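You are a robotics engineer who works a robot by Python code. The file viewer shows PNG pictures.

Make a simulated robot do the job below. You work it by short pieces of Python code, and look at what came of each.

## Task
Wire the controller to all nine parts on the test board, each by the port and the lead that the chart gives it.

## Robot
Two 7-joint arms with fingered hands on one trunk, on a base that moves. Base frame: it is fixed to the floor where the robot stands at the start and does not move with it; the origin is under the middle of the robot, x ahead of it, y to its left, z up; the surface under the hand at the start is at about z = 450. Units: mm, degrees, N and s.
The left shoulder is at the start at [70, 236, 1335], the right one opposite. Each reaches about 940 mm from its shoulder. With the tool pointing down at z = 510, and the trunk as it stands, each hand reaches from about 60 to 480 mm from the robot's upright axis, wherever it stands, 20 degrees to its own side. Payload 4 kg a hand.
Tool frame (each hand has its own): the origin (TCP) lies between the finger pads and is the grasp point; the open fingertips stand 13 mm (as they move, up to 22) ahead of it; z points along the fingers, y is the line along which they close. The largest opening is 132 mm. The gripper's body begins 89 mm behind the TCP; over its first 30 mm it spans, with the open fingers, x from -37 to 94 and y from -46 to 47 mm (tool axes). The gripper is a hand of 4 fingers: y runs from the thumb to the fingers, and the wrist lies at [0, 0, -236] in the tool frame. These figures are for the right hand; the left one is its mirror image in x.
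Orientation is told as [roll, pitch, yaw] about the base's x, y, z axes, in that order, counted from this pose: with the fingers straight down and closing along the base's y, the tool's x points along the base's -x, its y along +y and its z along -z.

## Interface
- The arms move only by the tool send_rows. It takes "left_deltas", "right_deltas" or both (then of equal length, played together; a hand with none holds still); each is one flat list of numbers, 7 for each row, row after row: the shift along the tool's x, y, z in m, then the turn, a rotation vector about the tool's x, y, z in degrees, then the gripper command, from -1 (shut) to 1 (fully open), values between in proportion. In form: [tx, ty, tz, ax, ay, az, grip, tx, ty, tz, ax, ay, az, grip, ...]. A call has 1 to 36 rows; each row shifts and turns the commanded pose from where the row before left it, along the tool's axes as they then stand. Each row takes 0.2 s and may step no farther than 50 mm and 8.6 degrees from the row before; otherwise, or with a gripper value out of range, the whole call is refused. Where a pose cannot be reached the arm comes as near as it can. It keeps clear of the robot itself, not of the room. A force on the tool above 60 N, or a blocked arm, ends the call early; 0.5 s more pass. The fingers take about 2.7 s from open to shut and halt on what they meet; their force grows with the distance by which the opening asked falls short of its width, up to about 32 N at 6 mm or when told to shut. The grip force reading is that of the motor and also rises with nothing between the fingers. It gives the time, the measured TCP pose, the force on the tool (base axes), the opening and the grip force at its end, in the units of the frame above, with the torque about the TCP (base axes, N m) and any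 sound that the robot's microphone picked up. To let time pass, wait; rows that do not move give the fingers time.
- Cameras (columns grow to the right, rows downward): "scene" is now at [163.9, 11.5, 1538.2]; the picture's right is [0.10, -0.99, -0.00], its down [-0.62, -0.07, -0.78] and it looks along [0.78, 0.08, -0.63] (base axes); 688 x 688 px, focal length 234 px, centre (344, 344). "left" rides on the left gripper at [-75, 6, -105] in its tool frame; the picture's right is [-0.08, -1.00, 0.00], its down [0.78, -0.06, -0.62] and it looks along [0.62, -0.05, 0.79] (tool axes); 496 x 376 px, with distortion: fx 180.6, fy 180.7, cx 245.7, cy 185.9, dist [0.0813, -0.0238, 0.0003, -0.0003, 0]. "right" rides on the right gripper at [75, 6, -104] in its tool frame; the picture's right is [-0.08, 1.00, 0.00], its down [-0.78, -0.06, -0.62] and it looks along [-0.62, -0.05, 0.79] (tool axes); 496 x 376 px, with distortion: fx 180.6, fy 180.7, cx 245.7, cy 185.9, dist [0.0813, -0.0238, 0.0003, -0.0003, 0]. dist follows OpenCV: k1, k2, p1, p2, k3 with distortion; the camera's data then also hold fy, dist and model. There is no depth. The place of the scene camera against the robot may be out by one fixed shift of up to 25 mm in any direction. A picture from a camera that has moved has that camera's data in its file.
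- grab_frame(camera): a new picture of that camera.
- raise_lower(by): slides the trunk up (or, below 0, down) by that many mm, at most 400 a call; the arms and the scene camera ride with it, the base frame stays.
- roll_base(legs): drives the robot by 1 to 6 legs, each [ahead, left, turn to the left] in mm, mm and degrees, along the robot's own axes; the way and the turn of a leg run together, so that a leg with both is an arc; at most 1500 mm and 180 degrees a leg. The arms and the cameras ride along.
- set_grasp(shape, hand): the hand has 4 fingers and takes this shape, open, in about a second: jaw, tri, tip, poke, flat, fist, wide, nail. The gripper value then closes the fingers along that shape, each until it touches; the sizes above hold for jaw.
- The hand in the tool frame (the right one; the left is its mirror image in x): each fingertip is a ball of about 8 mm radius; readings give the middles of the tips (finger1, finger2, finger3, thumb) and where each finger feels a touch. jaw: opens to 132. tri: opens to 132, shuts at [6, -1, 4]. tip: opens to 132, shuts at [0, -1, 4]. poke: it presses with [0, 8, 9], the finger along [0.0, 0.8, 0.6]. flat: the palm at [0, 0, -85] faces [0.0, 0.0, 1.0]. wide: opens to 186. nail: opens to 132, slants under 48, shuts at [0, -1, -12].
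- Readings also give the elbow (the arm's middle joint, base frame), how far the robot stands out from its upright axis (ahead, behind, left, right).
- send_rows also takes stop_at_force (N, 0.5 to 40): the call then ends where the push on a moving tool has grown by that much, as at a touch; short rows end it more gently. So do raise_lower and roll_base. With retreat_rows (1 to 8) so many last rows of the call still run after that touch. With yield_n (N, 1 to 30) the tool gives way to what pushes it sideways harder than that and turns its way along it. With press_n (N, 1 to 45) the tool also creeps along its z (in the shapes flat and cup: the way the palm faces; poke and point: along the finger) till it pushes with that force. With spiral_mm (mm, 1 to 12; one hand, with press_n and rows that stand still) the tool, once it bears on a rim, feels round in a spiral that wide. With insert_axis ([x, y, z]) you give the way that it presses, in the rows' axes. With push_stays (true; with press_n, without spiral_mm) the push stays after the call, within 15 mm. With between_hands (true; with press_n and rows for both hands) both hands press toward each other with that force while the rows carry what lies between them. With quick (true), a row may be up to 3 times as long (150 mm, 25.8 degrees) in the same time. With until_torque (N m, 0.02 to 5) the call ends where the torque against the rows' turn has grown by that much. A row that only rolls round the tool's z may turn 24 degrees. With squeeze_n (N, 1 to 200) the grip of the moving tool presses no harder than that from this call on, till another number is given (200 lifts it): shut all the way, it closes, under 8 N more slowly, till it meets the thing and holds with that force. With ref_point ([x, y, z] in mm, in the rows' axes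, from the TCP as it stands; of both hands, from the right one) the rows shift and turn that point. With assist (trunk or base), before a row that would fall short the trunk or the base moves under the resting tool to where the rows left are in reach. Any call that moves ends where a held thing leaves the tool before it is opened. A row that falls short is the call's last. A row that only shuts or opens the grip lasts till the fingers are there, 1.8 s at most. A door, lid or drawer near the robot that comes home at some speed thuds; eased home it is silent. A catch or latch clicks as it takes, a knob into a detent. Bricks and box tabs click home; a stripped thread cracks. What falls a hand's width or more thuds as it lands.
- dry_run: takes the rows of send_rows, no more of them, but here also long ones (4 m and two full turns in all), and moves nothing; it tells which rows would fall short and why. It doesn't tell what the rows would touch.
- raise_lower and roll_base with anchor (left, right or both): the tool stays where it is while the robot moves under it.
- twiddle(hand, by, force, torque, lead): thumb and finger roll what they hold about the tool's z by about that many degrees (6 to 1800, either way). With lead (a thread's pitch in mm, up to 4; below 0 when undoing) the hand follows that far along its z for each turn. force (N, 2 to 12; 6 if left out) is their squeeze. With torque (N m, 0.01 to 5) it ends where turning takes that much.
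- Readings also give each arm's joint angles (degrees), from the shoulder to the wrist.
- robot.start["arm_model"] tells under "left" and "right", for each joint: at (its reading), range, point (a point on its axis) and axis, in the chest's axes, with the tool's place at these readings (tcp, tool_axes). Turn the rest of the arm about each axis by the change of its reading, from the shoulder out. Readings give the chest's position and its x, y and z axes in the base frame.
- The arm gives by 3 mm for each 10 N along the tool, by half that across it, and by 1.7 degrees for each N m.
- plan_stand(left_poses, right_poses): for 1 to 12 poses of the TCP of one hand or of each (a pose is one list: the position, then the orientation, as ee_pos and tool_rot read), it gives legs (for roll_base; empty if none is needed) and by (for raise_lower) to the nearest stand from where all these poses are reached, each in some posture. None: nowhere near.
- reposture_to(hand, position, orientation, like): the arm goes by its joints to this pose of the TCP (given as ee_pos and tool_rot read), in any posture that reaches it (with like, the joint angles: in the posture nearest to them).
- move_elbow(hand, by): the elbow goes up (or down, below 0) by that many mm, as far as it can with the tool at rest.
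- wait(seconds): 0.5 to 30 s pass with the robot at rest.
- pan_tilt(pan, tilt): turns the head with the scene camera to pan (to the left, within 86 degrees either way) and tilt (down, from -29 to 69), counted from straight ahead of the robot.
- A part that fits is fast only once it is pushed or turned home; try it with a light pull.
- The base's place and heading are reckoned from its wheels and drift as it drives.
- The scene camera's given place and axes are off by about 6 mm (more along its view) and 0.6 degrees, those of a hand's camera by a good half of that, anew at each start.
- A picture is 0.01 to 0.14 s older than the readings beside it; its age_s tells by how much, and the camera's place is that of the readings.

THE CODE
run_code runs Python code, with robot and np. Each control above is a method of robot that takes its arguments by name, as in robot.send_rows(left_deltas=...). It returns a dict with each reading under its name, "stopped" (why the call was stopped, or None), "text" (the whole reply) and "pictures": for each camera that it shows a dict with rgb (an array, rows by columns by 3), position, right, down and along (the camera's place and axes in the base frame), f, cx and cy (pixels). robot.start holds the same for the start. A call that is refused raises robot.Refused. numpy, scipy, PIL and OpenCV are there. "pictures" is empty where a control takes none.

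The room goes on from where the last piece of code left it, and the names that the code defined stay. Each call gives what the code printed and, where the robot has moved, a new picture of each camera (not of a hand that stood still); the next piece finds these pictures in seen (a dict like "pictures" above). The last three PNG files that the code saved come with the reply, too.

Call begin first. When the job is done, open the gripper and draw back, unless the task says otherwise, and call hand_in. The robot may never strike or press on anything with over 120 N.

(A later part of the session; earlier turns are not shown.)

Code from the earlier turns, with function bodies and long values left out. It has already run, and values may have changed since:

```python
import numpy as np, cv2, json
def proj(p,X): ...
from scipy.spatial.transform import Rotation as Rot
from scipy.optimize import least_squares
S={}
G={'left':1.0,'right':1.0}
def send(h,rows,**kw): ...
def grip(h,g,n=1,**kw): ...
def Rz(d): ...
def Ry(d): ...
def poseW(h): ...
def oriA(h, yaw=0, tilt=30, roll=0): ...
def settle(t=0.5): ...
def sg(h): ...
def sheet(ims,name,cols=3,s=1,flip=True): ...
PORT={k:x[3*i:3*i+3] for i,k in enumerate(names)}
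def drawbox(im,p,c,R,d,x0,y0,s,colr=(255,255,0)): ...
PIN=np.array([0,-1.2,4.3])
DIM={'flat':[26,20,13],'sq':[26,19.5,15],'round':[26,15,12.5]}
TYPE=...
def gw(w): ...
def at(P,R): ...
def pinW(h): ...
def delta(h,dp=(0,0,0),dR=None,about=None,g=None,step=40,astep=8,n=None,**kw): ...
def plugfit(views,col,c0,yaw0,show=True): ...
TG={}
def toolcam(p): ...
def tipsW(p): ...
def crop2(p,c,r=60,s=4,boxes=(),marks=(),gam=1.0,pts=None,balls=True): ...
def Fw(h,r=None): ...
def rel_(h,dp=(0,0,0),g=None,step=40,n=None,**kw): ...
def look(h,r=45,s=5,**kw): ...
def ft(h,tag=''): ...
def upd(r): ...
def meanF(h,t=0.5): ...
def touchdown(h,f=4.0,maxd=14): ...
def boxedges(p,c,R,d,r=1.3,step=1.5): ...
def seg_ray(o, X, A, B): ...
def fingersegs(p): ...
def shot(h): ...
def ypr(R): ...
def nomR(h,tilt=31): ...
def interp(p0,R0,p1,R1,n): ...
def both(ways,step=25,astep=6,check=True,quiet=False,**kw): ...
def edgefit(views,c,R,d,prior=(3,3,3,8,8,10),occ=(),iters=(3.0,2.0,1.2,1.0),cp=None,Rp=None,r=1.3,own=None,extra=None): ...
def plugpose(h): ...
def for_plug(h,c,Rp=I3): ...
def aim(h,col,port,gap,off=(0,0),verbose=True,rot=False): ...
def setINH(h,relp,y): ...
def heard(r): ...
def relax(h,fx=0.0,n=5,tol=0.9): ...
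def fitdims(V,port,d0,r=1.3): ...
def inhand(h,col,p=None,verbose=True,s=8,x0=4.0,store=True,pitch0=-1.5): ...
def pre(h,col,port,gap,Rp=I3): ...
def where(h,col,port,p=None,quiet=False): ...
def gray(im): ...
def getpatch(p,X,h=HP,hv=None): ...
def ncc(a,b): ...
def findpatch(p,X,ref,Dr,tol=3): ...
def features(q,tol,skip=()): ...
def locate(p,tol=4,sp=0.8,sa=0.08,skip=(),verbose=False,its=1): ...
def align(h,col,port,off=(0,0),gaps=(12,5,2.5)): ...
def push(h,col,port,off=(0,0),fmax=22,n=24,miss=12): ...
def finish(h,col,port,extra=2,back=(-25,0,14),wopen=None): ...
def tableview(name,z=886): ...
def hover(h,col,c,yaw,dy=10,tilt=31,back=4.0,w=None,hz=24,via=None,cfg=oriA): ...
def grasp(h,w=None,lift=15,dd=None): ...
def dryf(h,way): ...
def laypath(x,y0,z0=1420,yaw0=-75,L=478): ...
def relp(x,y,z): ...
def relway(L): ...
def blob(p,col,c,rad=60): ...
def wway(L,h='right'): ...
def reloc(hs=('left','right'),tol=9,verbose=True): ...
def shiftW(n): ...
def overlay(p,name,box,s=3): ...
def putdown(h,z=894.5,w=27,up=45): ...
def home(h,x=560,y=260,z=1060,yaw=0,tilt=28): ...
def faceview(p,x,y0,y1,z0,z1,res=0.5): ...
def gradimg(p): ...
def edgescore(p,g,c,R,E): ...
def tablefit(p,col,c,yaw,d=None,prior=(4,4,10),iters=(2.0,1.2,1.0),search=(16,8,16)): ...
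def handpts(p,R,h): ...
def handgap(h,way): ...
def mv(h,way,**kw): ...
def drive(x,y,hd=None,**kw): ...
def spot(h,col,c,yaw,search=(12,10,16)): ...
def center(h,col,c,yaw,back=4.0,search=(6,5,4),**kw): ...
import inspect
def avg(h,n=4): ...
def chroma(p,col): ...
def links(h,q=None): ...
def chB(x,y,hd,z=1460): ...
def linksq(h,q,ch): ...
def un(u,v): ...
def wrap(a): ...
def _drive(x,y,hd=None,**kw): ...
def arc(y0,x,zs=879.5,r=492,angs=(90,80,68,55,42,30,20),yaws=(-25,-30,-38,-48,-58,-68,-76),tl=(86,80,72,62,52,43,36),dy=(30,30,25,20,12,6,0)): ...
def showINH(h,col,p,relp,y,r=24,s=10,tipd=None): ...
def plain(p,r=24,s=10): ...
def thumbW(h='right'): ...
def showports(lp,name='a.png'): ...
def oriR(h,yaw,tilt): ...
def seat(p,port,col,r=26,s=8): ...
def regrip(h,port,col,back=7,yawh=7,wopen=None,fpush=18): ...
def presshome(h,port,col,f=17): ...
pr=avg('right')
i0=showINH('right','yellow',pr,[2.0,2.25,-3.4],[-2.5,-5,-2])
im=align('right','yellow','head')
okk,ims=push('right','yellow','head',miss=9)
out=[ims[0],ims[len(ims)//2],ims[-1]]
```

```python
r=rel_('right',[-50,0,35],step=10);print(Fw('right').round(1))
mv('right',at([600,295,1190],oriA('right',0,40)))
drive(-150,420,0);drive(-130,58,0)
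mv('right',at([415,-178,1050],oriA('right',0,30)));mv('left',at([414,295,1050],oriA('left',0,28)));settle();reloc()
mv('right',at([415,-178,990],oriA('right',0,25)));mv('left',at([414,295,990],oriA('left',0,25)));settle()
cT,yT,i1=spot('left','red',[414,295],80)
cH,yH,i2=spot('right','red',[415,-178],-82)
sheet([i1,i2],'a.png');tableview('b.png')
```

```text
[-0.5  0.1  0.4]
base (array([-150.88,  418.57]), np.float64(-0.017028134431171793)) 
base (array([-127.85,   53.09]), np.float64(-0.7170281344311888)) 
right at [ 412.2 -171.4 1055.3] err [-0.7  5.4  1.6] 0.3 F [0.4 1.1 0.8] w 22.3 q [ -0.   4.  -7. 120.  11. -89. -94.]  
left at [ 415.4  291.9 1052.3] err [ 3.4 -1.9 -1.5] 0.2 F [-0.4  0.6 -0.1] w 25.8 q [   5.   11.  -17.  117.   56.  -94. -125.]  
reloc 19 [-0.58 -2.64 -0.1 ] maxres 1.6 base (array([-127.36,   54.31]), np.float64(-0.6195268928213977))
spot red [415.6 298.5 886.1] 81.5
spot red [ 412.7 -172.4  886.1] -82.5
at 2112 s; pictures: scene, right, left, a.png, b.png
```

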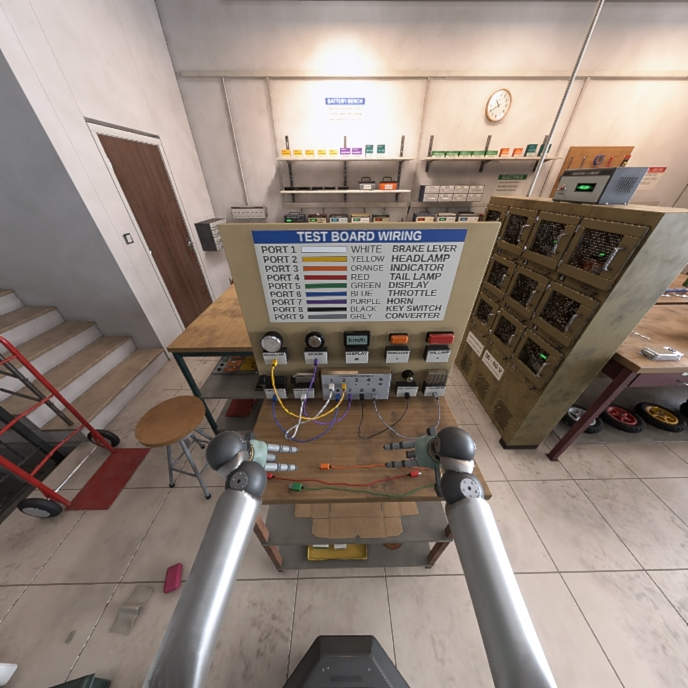

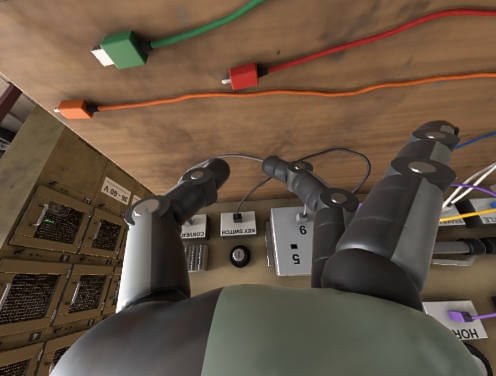

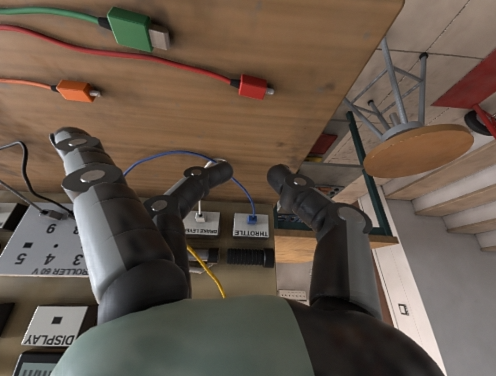

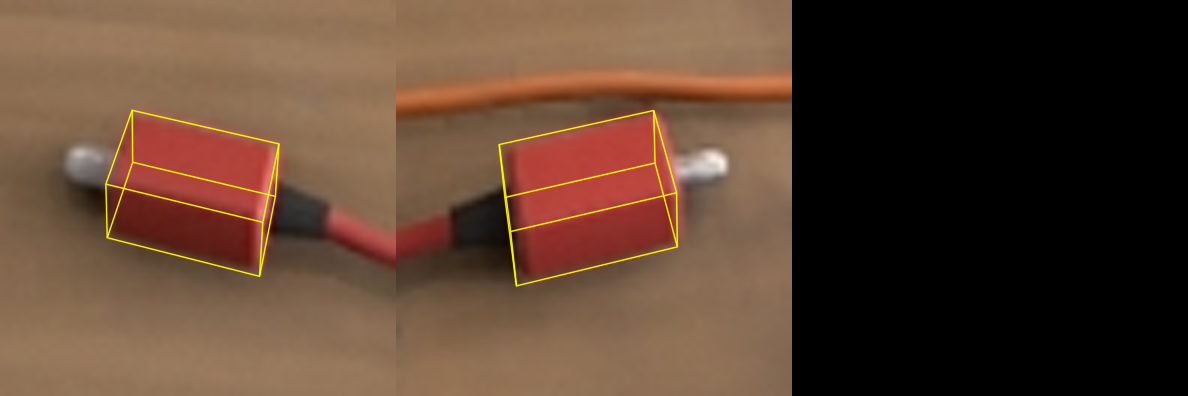

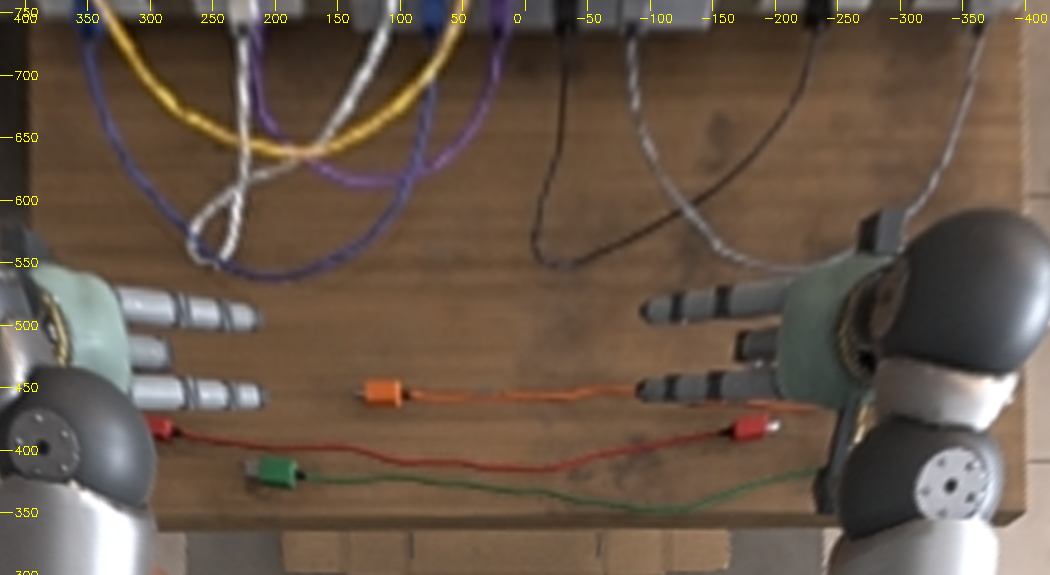

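```python
i1=hover('left','red',cT,yT,dy=8,back=5,tilt=30,cfg=oriR,via=[at([415,295,960],oriA('left',40,30))])
assert np.linalg.norm(TG['left']['dd'])<6
a=grasp('left',lift=12)
sheet([i1]+a,'a.png')
```

```text
left red plug [414.6 300.3 886.1] 82.6 corr [-1.1  0.7  0. ] pin z 918.0
left down: F [1.  0.3 3. ] pin [415.6 295.6 891.8] [416.  295.5 893.1] touch [None, [-4.6, 17.9, 14.0], None, None]
held w 10.4 gf 14.1 [False, True, False, True]
at 2126 s; pictures: scene, left, a.png
```

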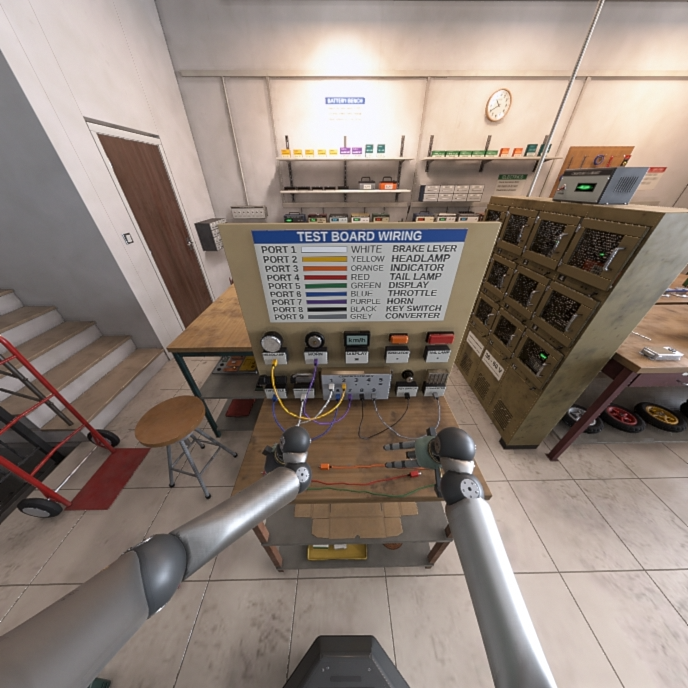

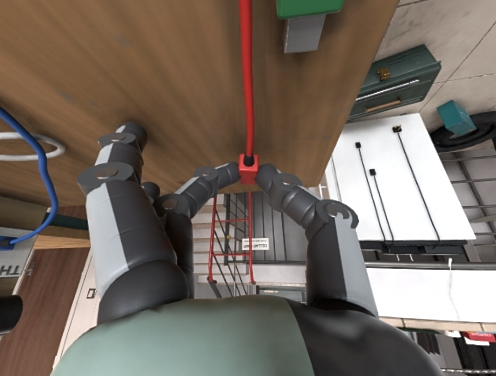

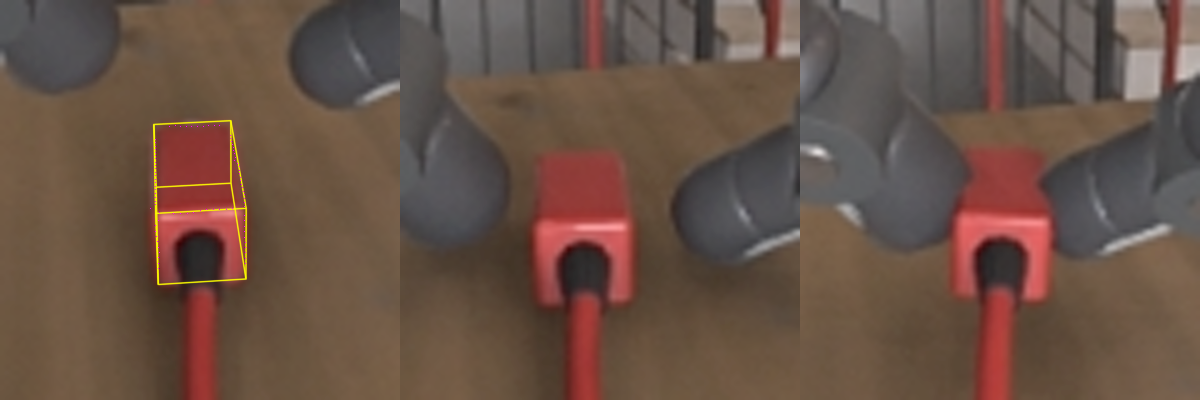

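```python
rel_('left',[-5,20,18],step=6);rel_('left',[-8,70,0],step=6)
drive(-135,135,0,anchor='left');settle()
mv('right',at([402,-92,990],oriA('right',0,25)));settle();reloc(('right',))
cH,yH,i2=spot('right','red',[400,-92],-86,search=(16,20,16))
sheet([i2],'a.png');tableview('b.png')
```

```text
base (array([-138.52,  135.7 ]), np.float64(-0.9195268928213807)) 
reloc 12 [ 0.08 -1.4  -0.07] maxres 1.4 base (array([-138.83,  136.04]), np.float64(-0.8520039590158319))
spot red [406.1 -80.8 886.1] -87.5
at 2136 s; pictures: scene, right, left, a.png, b.png
```

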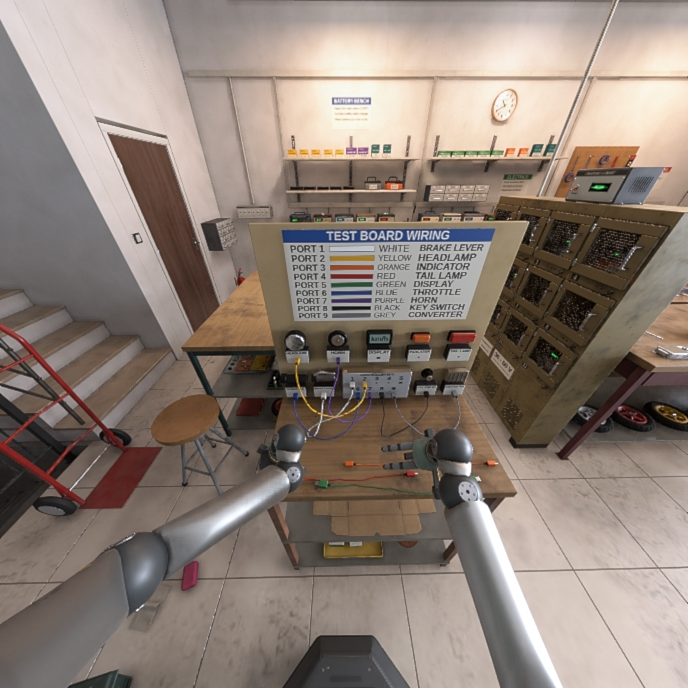

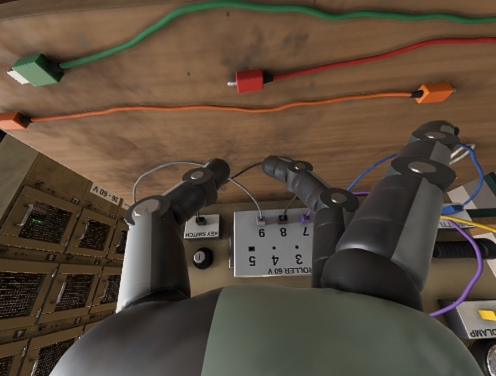

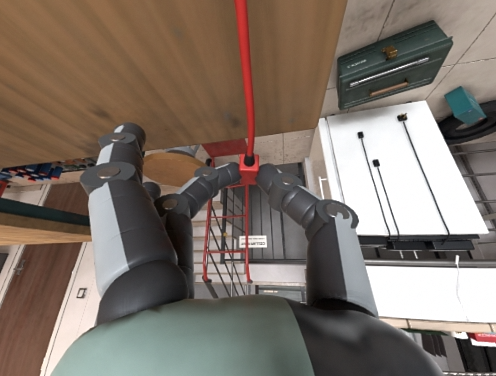

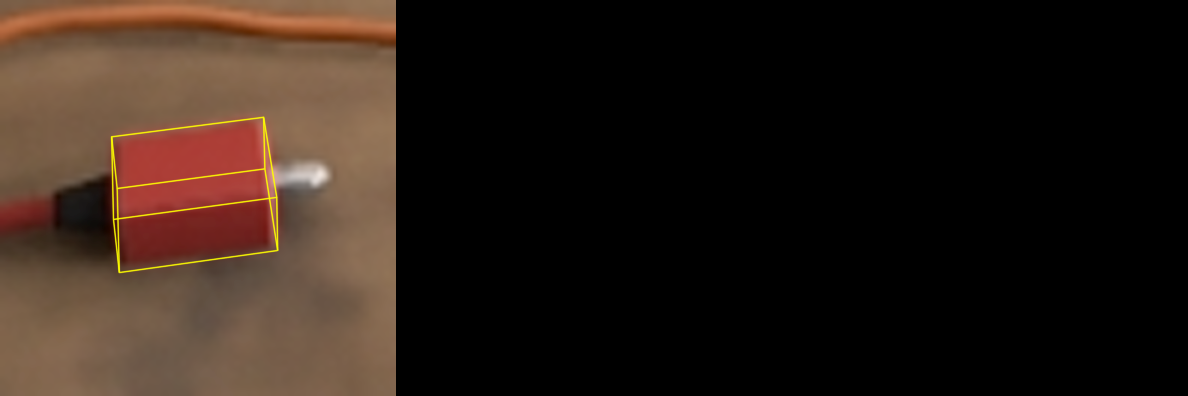

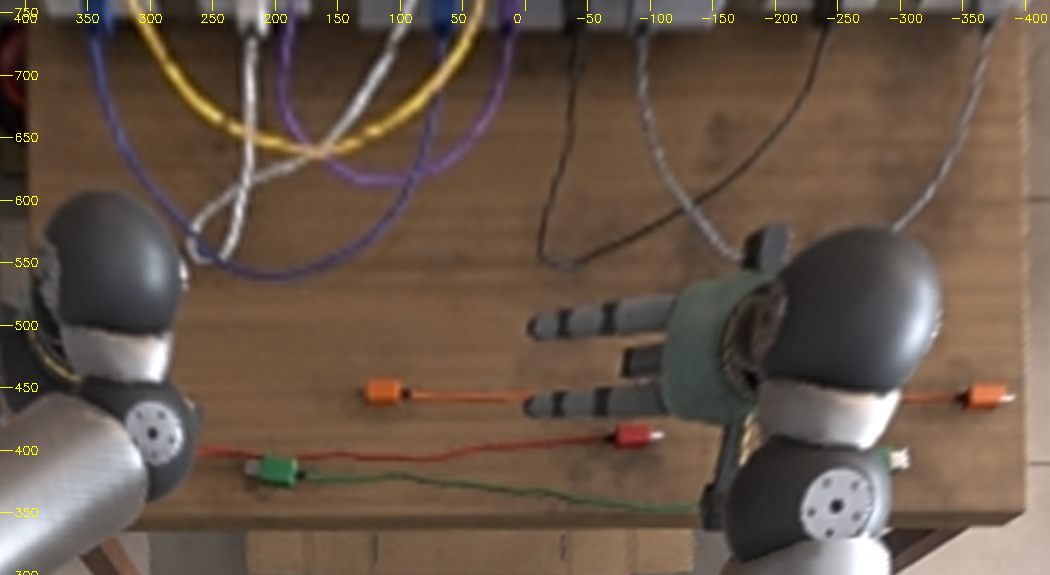

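```python
def oriR(h,yaw,tilt): return oriA(h,yaw,tilt,-1.5 if h=='right' else 1.5)
i1=hover('right','red',cH,yH,dy=9,back=5.5,tilt=30,cfg=oriR,via=[at([406,-80,960],oriA('right',-40,30))])
assert np.linalg.norm(TG['right']['dd'])<7
a=grasp('right',w=21,lift=12)
sheet([i1]+a,'a.png')
```

```text
right red plug [407.4 -83.  886.1] -87.7 corr [ 0.4 -1.9  0. ] pin z 913.7
right down: F [0.6 0.1 5. ] pin [407.9 -78.3 892.2] [407.4 -77.1 891.6] touch [None, [4.7, 17.4, 13.4], None, [5.9, -23.4, 15.1]]
held w 10.1 gf 14.1 [False, True, False, True]
at 2152 s; pictures: scene, right, a.png
```

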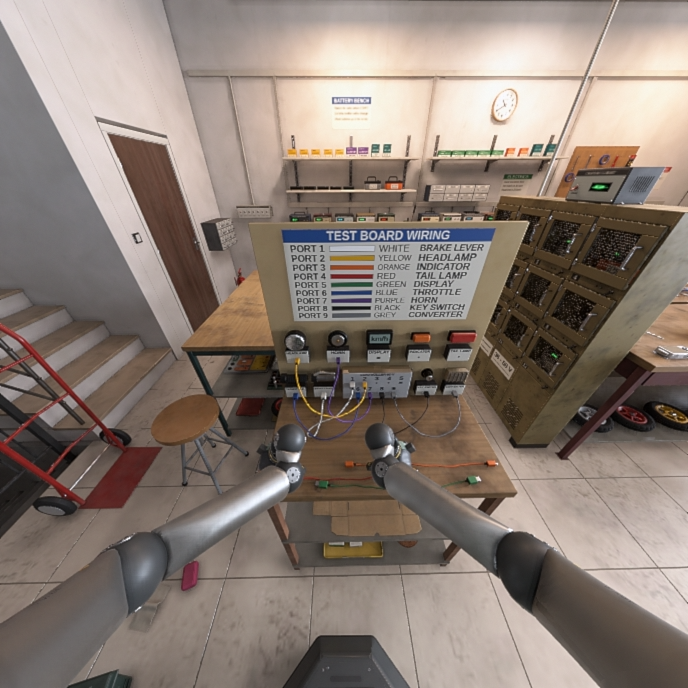

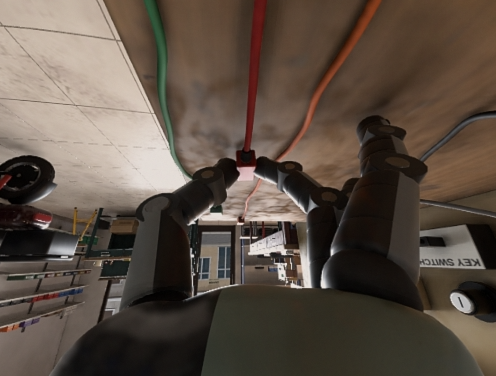

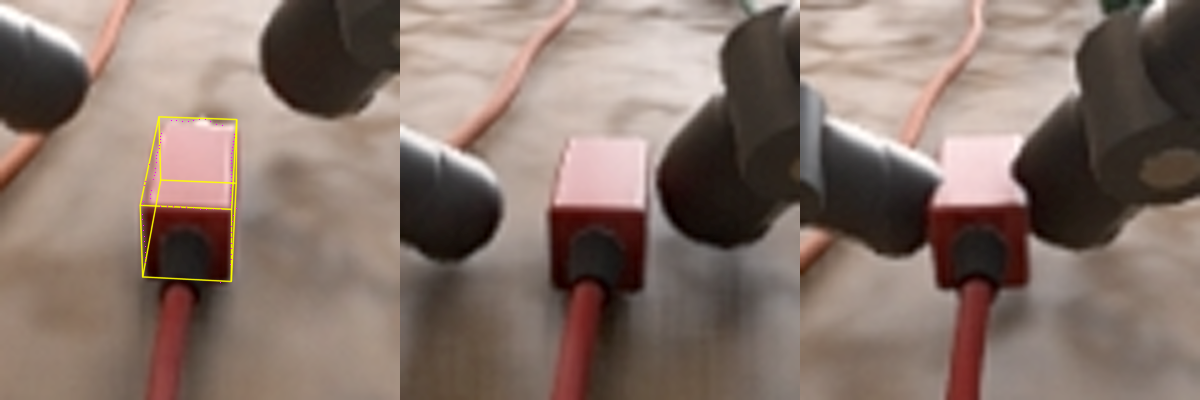

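```python
RL=poseW('left')[1];RR=poseW('right')[1]
both({'left':[at([403,372,975],RL),at([410,340,1045],oriA('left',50,31)),at([420,265,1090],oriA('left',0,31))],
      'right':[at([407,-72,965],RR),at([412,-62,1045],oriA('right',-50,31)),at([425,-35,1090],oriA('right',0,31))]})
drive(-130,-177,0);drive(-15,-177,0);settle();reloc()
print(pinW('left'),pinW('right'))
setINH('left',[4.5,0,-4.9],[4,0,0]);setINH('right',[4.5,1.3,-4.5],[-4,0,0])
p,R=pre('left','red','p4',55,Rz(-1))
both({'left':[(p+[-40,0,40],R),(p,R)],'right':[at([570,-330,1110],oriA('right',0,31)),at([600,-320,1125],oriA('right',0,31))]},step=12);settle()
pl=avg('left');pr=avg('right')
o1,i1=inhand('left','red',p=pl,x0=4.5,pitch0=0);o2,i2=inhand('right','red',p=pr,x0=4.5,pitch0=-1);sheet([i1,plain(pl),i2,plain(pr)],'a.png',cols=2)
```

```text
left pin [ 421.5  265.2 1089.3] F [ 0.2 -0.3 -0.5] w 9.9 14.4 q [ 18.  21. -43. 118.  46. -97. -89.]
right pin [ 425.1  -35.7 1089.7] F [ 0.3 -0.6 -0.9] w 9.8 14.6 q [ 11.  14. -28. 119.  34. -96. -93.]
base (array([-124.9 , -175.36]), np.float64(-1.352003959015832)) 
base (array([ -10.13, -174.48]), np.float64(-1.052003959015849)) 
reloc 33 [ 5.17 -2.63 -0.21] maxres 1.6 base (array([ -14.89, -174.36]), np.float64(-0.8458454063139982))
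[ 540.82  -47.94 1090.81] [ 546.62 -348.88 1090.41]
left pin [ 619.2  -45.8 1011.7] F [ 0.3  0.1 -0.2] w 10.0 14.2 q [  12.   -4.  -17.   97.   34.  -77. -111.]
right pin [ 599.4 -320.8 1125.9] F [-0.6 -0.5 -0.5] w 9.5 14.2 q [ 22.  10. -29. 110.  31. -99. -91.]
left in hand [ 6.4 -0.5 -7.  -0.  -3.6 -0.5]
right in hand [ 4.5  2.  -4.4 -5.4 -2.6 -3.8]
at 2165 s; pictures: scene, right, left, a.png
```

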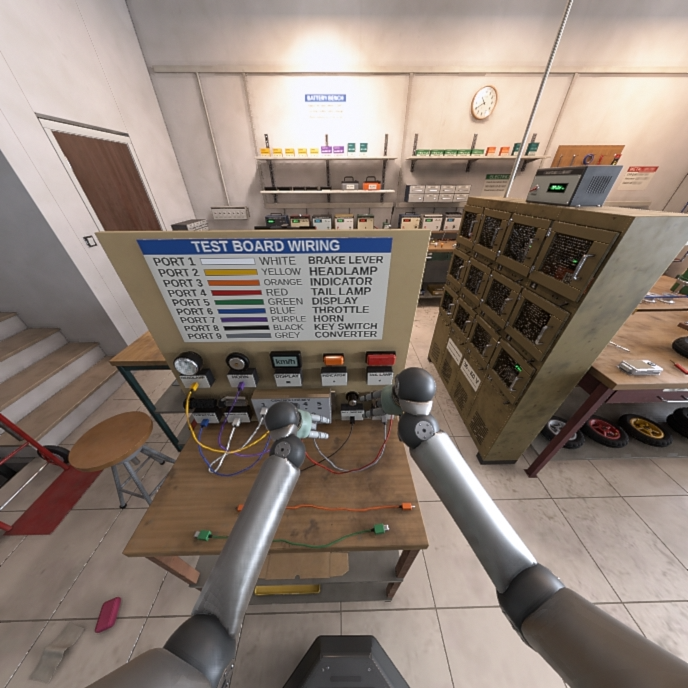

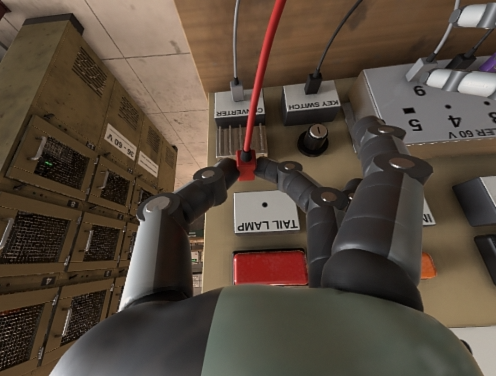

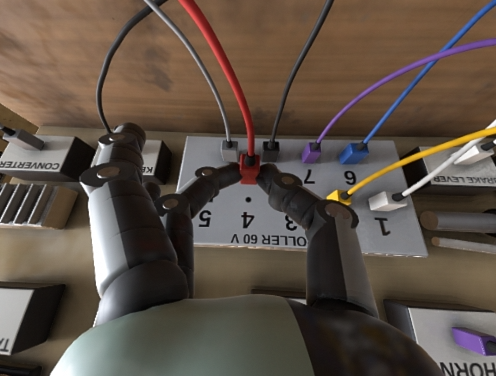

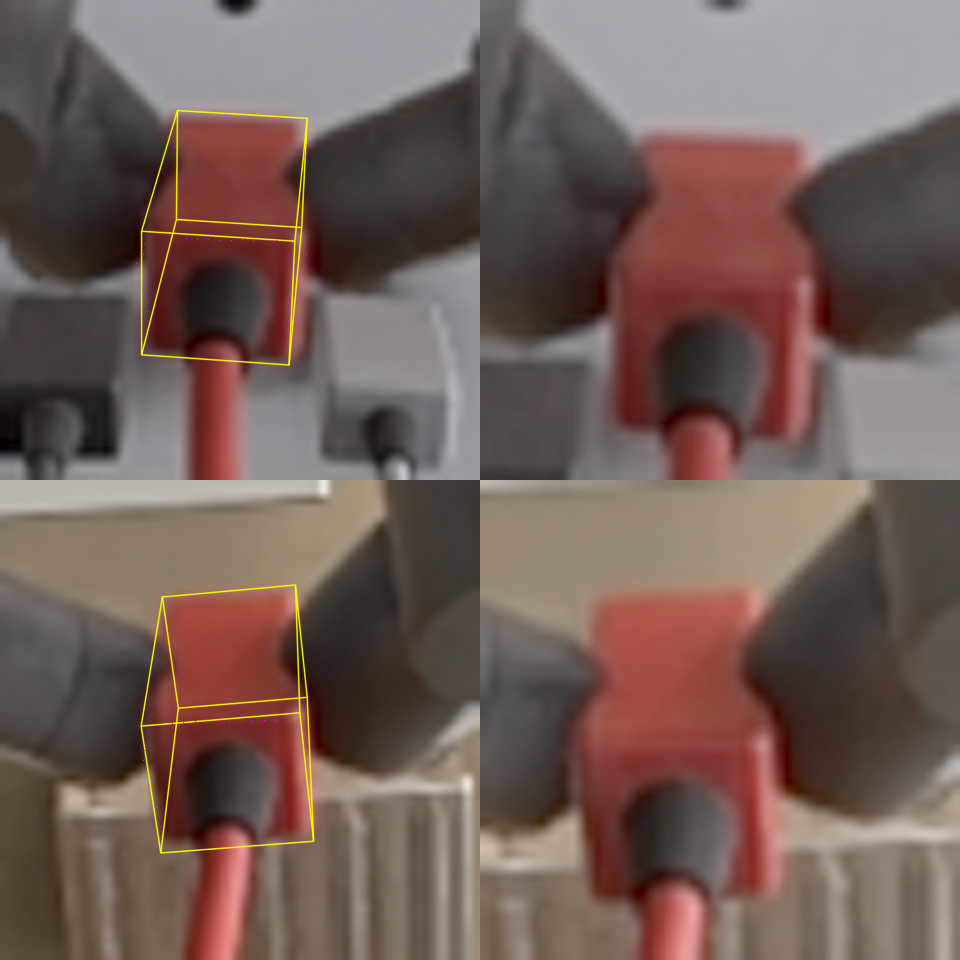

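```python
def corners(h,col,p,uv,x0=4.5,r=24,s=10):
    d=DIM[TYPE[col]];o,Rt=toolcam(p);u0=proj(p,o+Rt@PIN)[0];xy=np.array([int(u0[0])-r,int(u0[1])-r])
    U=((2*r*s-1-np.array(uv,float))+.5)/s-.5+xy
    L=np.array([[1,1,1],[1,-1,1],[-1,1,1],[-1,-1,1],[-1,1,-1],[-1,-1,-1]])*(np.array(d)/2-[0.3,0,0.2]);Rn=Rt@nomR(h)
    def f(x):
        c=o+Rt@PIN+Rn@x[:3];R=Rn@Rot.from_euler('ZYX',x[3:],degrees=True).as_matrix()
        return np.r_[((proj(p,c+L@R.T)-U)/0.4).ravel(),(x[0]-x0)/1.0,x[4]/5,x[5]/3]
    s_=least_squares(f,[x0,0,-4.5,0,0,0]);print(h,s_.x.round(2),'res',(np.abs(s_.fun[:12]).max()*0.4).round(2))
    return showINH(h,col,p,s_.x[:3],s_.x[3:],r,s)
i1=corners('left','red',pl,[(160,133),(328,141),(133,275),(338,285),(135,428),(328,441)])
i2=corners('right','red',pr,[(113,117),(283,106),(98,265),(300,255),(112,422),(302,414)])
sheet([i1,i2],'a.png')
```

```text
left [ 3.9  -0.75 -5.84  3.65 -1.69  0.04] res 0.55
Traceback (most recent call last):
  File "code169", line 9, in showINH
    return crop2(p,o+Rt@PIN,r=r,s=s,boxes=bx,balls=False,gam=0.6)
  File "code30", line 7, in crop2
    im=crop(p,c,r,s,boxes,pts,marks,gam)
  File "code26", line 45, in crop
    for bx in boxes: drawbox(im,p,*bx[:3],x0,y0,s,*bx[3:])
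                     ~~~~~~~^^^^^^^^^^^^^^^^^^^^^^^^^^^^^^
  File "code26", line 35, in drawbox
    uv=(proj(p,corners(c,R,d))-[x0,y0]+.5)*s-.5
               ~~~~~~~^^^^^^^
TypeError: corners() missing 1 required positional argument: 'uv'
at 2165 s; pictures: none, as the robot has not moved
```

```python
import linecache,re
fitpts=corners
src=''.join(linecache.getlines('code26'))
m=re.search(r'^def corners\(.*?(?=^\S)',src,re.S|re.M);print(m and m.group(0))
if m: exec(m.group(0))
else: print(inspect.getsource(drawbox))
i1=fitpts('left','red',pl,[(160,133),(328,141),(133,275),(338,285),(135,428),(328,441)])
i2=fitpts('right','red',pr,[(113,117),(283,106),(98,265),(300,255),(112,422),(302,414)])
sheet([i1,i2],'a.png')
```

```text
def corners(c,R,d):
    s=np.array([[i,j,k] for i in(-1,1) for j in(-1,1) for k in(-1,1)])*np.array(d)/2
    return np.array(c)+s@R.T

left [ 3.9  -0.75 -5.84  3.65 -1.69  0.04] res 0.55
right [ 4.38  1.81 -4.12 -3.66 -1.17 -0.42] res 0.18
at 2165 s; pictures: a.png
```

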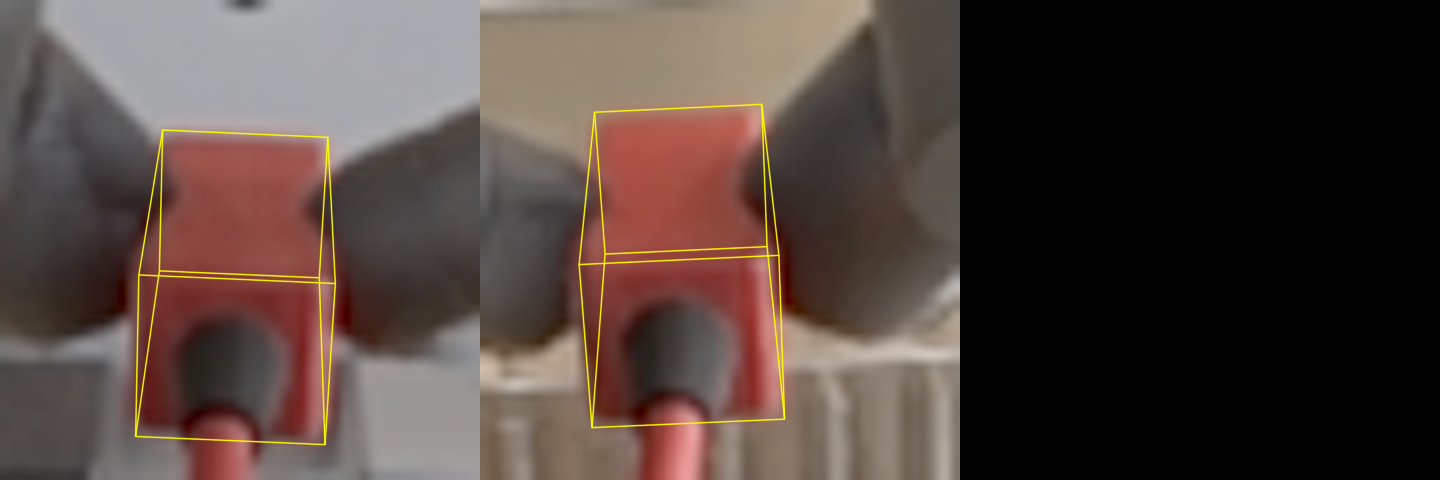

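```python
mv('left',pre('left','red','p4',22,Rz(-2)@Ry(-1)),step=8);settle();print(Fw('left').round(1),S['left_touch'])
im=align('left','red','p4');sheet([im],'a.png');print(Fw('left').round(1),S['left_touch'])
```

```text
[-1.  -0.7  0.7] [None, [0.2, 7.4, 4.6], None, [0.0, -6.2, 4.2]]
aligned n 8 [-2.55 -0.5   0.  ] [-2.1 -1.2  0.2]
[-0.1 -0.4  0.2] [None, [-0.2, 7.6, 5.4], None, [-0.3, -6.3, 3.6]]
at 2174 s; pictures: scene, left, a.png
```

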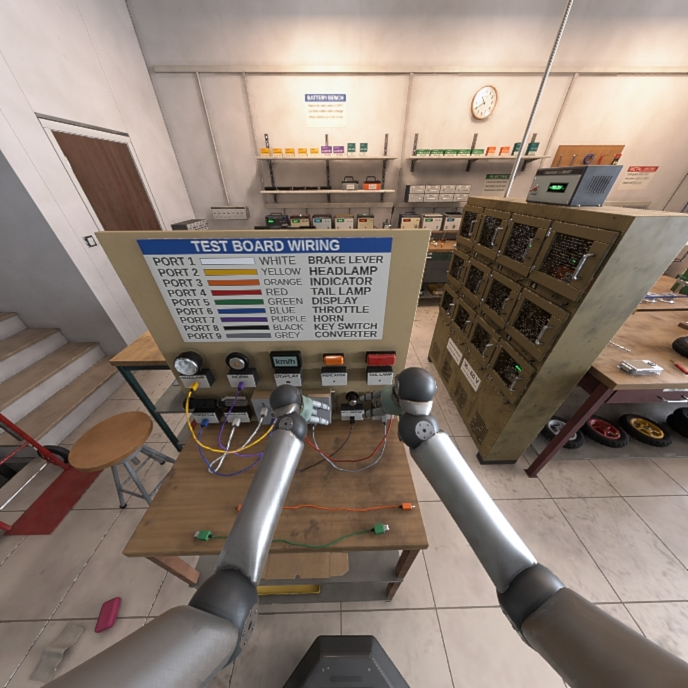

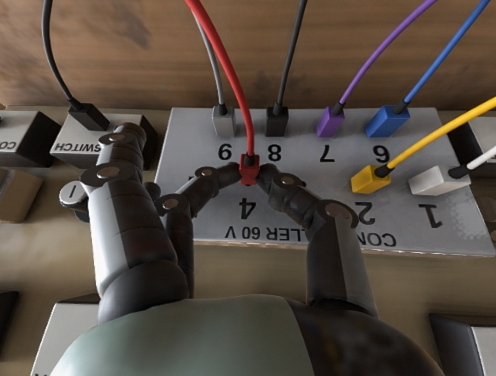

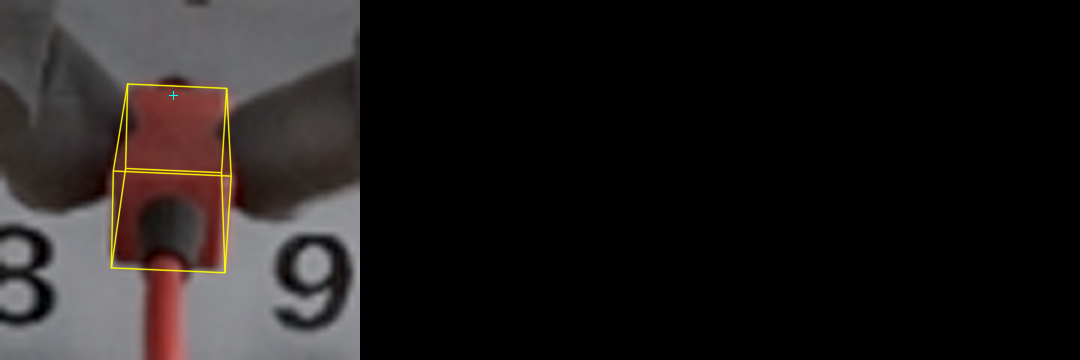

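```python
okk,ims=push('left','red','p4',miss=9)
out=[ims[0],ims[len(ims)//2],ims[-1]]
if okk: out.append(finish('left','red','p4',extra=3))
sheet(out,'a.png',cols=4)
```

```text
8 [-1.  -0.1 -0. ] F [ 0.   0.2 -0.4] 15  
  9 [ 0.9 -0.  -0.3] F [-0.5 -0.2 -0.4] 14  
  10 [ 2.   0.3 -0.4] F [-0.9 -0.8 -0.4] 15  
  10 [ 3.1 -0.1  0.8] F [-1.6  0.1 -0.6] 18  
  10 [ 4.6 -0.2  0.6] F [-2.5  0.4 -0.9] 31  
  10 [ 5.6 -0.3  1. ] F [-4.4  0.6 -0.6] 32  
  10 [ 6.6 -0.2  1. ] F [-6.9  0.6 -0.9] 32 idle 
  10 [ 7.1 -0.2  0.6] F [-8.7  0.7  0.8] 32 idle 
  9 [ 7.4 -0.2  0.8] F [-11.1   0.5   0.5] 32 idle 
  9 [8.2 0.  0.3] F [-14.1   0.1   1.4] 32 idle 
  9 [8.6 0.1 0.1] F [-16.2   0.3   1.7] 32 idle 
  10 [9.1 0.  0.2] F [-18.6   0.2   1.1] 32 idle 
  10 [ 9.9  0.  -0. ] F [-20.6   0.6   0.8] 32 idle 
  9 [10.4  0.1 -0.2] F [-22.3   0.9   1.1] 32 idle
at 2188 s; pictures: scene, left, a.png
```

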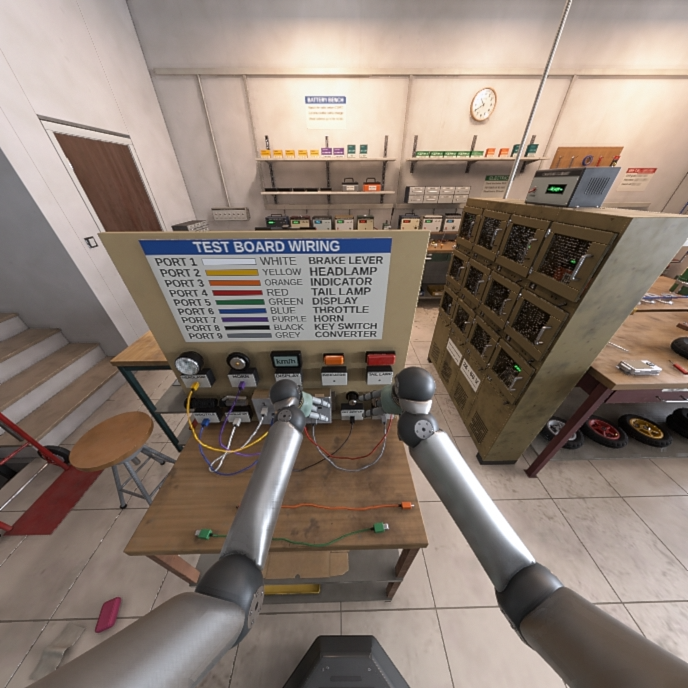

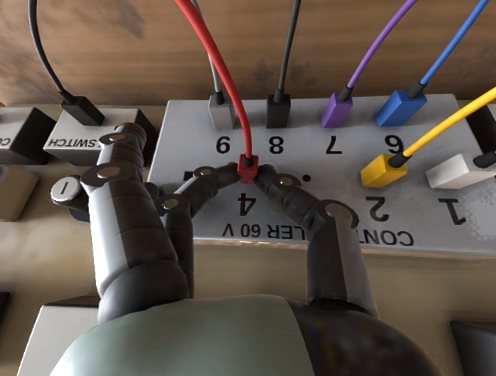

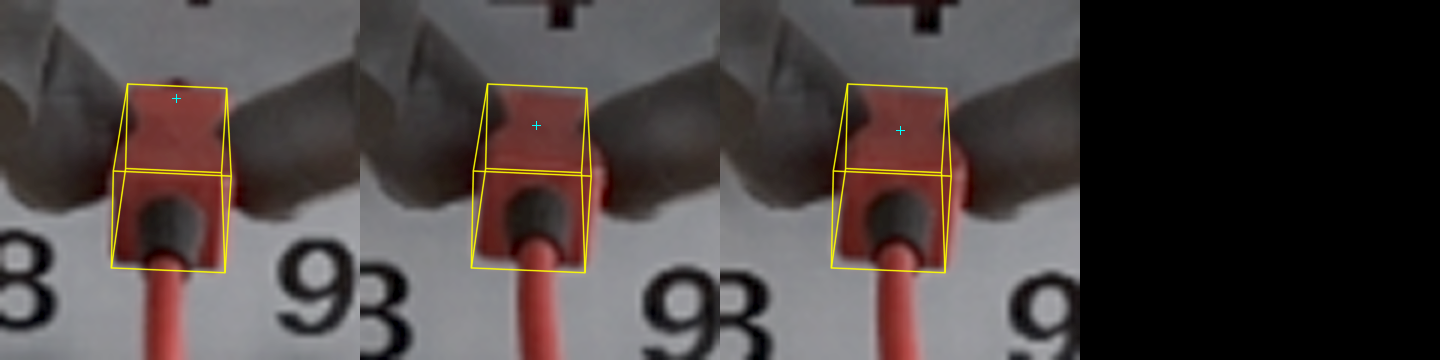

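```python
def swing(h,deg):
    p,R=poseW(h);ax=R.T@np.array([0,0,1.]);n=3
    rows=[]
    for i in range(n):
        Rs=Rot.from_rotvec(np.radians(ax*deg/n)).as_matrix();t=(PIN-Rs@PIN)/1000
        rows.append(list(t)+list(ax*deg/n)+[G[h]])
    return send(h,rows)
def pushon(h,col,port,fmax=22,n=12):
    sn=False
    for i in range(n):
        F=meanF(h);r=rel_(h,[1.5,np.clip(F[1]*0.08,-.3,.3),np.clip(F[2]*0.08,-.3,.3)]);hd=heard(r);F=meanF(h);hd+=heard(S)
        e,R,im,p=where(h,col,port,quiet=True);t=S.get(h+'_touch') or [0]*4
        print(' ',e.round(1),F.round(1),S[h+'_grip_width'],'idle' if t[0] or t[2] else '',hd or '')
        if any('snap' in x for x in hd): sn=True;break
        if F[0]<-fmax: break
    return sn,im
for i in range(6):
    rel_('left',[-2,0,0]);F=meanF('left')
    if F[0]>-6: break
print(F.round(1));r=swing('left',-5);print(heard(r),meanF('left').round(1),S['left_touch'])
okk,im=pushon('left','red','p4');out=[im]
if okk: out.append(finish('left','red','p4',extra=4))
sheet(out,'a.png')
```

```text
[-5.1  1.  -1.1]
[] [-1.8  0.9 -1.2] [None, [-0.2, 9.5, 3.1], None, [0.0, -4.4, 2.8]]
  [10.1 -1.1 -0.4] [-4.4  1.2  0.2] 11.4  
  [10.4 -1.1 -0.4] [-7.9  2.1  0.6] 11.4  
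  [10.6 -1.2 -0.2] [-9.7  3.2  0.5] 11.5  
  [10.9 -1.3 -0.1] [-10.5   3.5  -0. ] 11.5  
  [11.5 -1.2 -0.1] [-14.2   2.5   0.2] 11.5  
  [12.4 -1.3 -0.4] [-15.4   2.1   0.5] 11.4  
  [12.6 -1.1 -0.5] [-17.    0.9  -0. ] 11.8 idle 
  [13.1 -0.9 -1.2] [-20.2   0.9   0.6] 11.9 idle 
  [13.5 -1.  -1.3] [-25.3   0.6  -0.6] 12.2 idle
at 2207 s; pictures: scene, left, a.png
```

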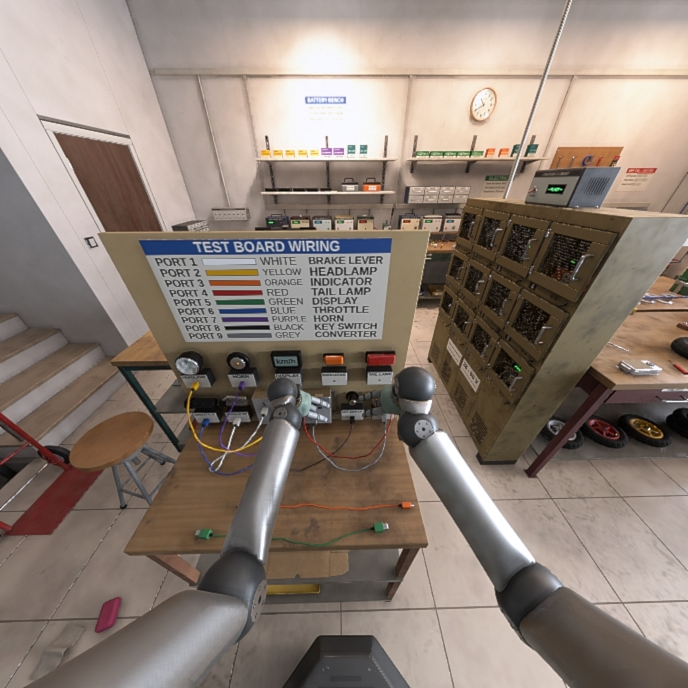

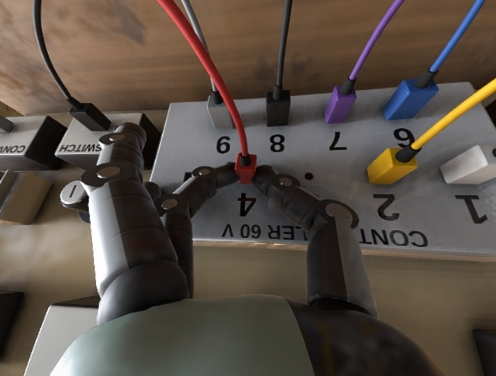

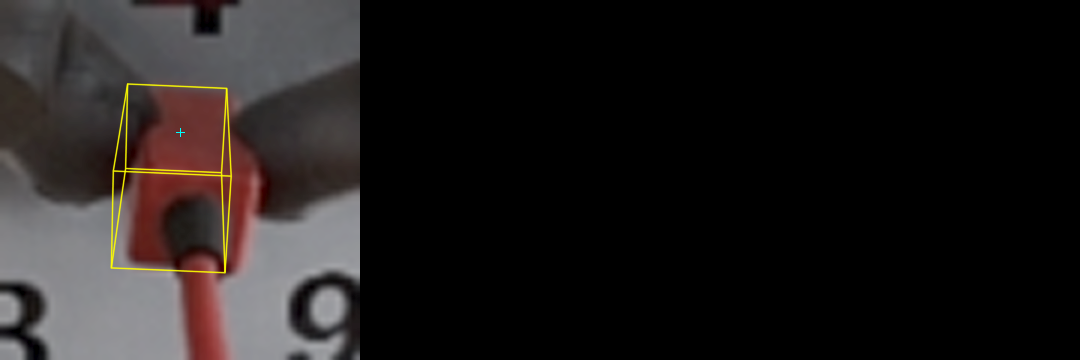

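```python
relax('left',tol=1.5);print(heard(S))
r=grip('left',gw(23));print(heard(r));rel_('left',[-25,0,16],step=5);settle()
lp=locate(avg('left'),skip=('p4',));i0=seat(lp,'p4','red')
mv('left',[at([620,-50,1075],oriA('left',0,22)),at([642,-52,1090],oriA('left',0,8))],step=12,astep=3);settle()
lp=locate(avg('left'),skip=('p4',));print(lp['n'])
sheet([i0,seat(lp,'p4','red'),seat(lp,'p2','yellow')],'a.png')
```

```text
[]
[]
3
at 2219 s; pictures: scene, left, a.png
```

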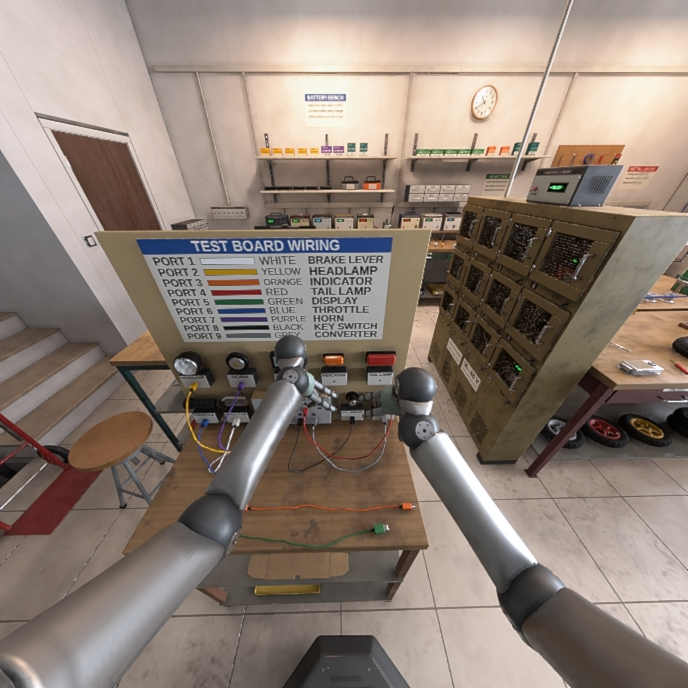

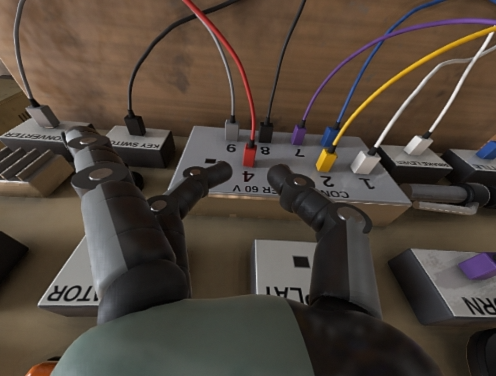

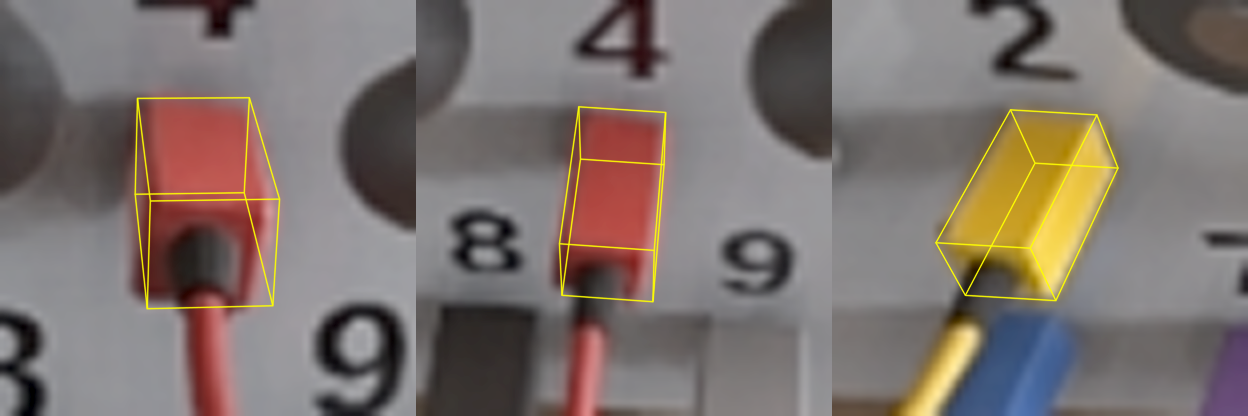

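```python
r=robot.grab_frame(camera='left');print(r['text'][:400],[k for k in r])
```

```text
taken ['stopped', 'text', 'taken', 'pictures']
at 2219 s; pictures: none, as the robot has not moved
```

```python
_upd0=upd;SND=[]
def upd(r):
    if 'text' in r and heard(r): SND.append((r.get('time'),heard(r)));print('   >>',r.get('time'),heard(r))
    return _upd0(r)
mv('left',at([600,-50,1080],oriA('left',0,24)),step=12,astep=3)
i0=regrip('left','p4','red',back=8,yawh=9)
p=locate(shot('left'),skip=('p4',));o,Rt=toolcam(p);e=o+Rt@PIN-PORT['p4'];rel_('left',[0,(0.3-e[1])*0.7,(2.0-e[2])*0.7]);settle()
grip('left',-1);settle(1);print(S['left_grip_width'],S['left_finger_force'],S.get('left_touch'),meanF('left').round(1))
i1=seat(locate(shot('left')),'p4','red',r=36,s=6);sheet([i0,i1],'a.png')
```

```text
pinch err [-0.8  0.1 -0.4] [-0.3 -0.  -0.3]
10.8 32.0 [None, [0.0, 7.4, 4.6], None, [0.0, -6.5, 3.5]] [2.8 0.4 0.3]
at 2232 s; pictures: scene, left, a.png
```

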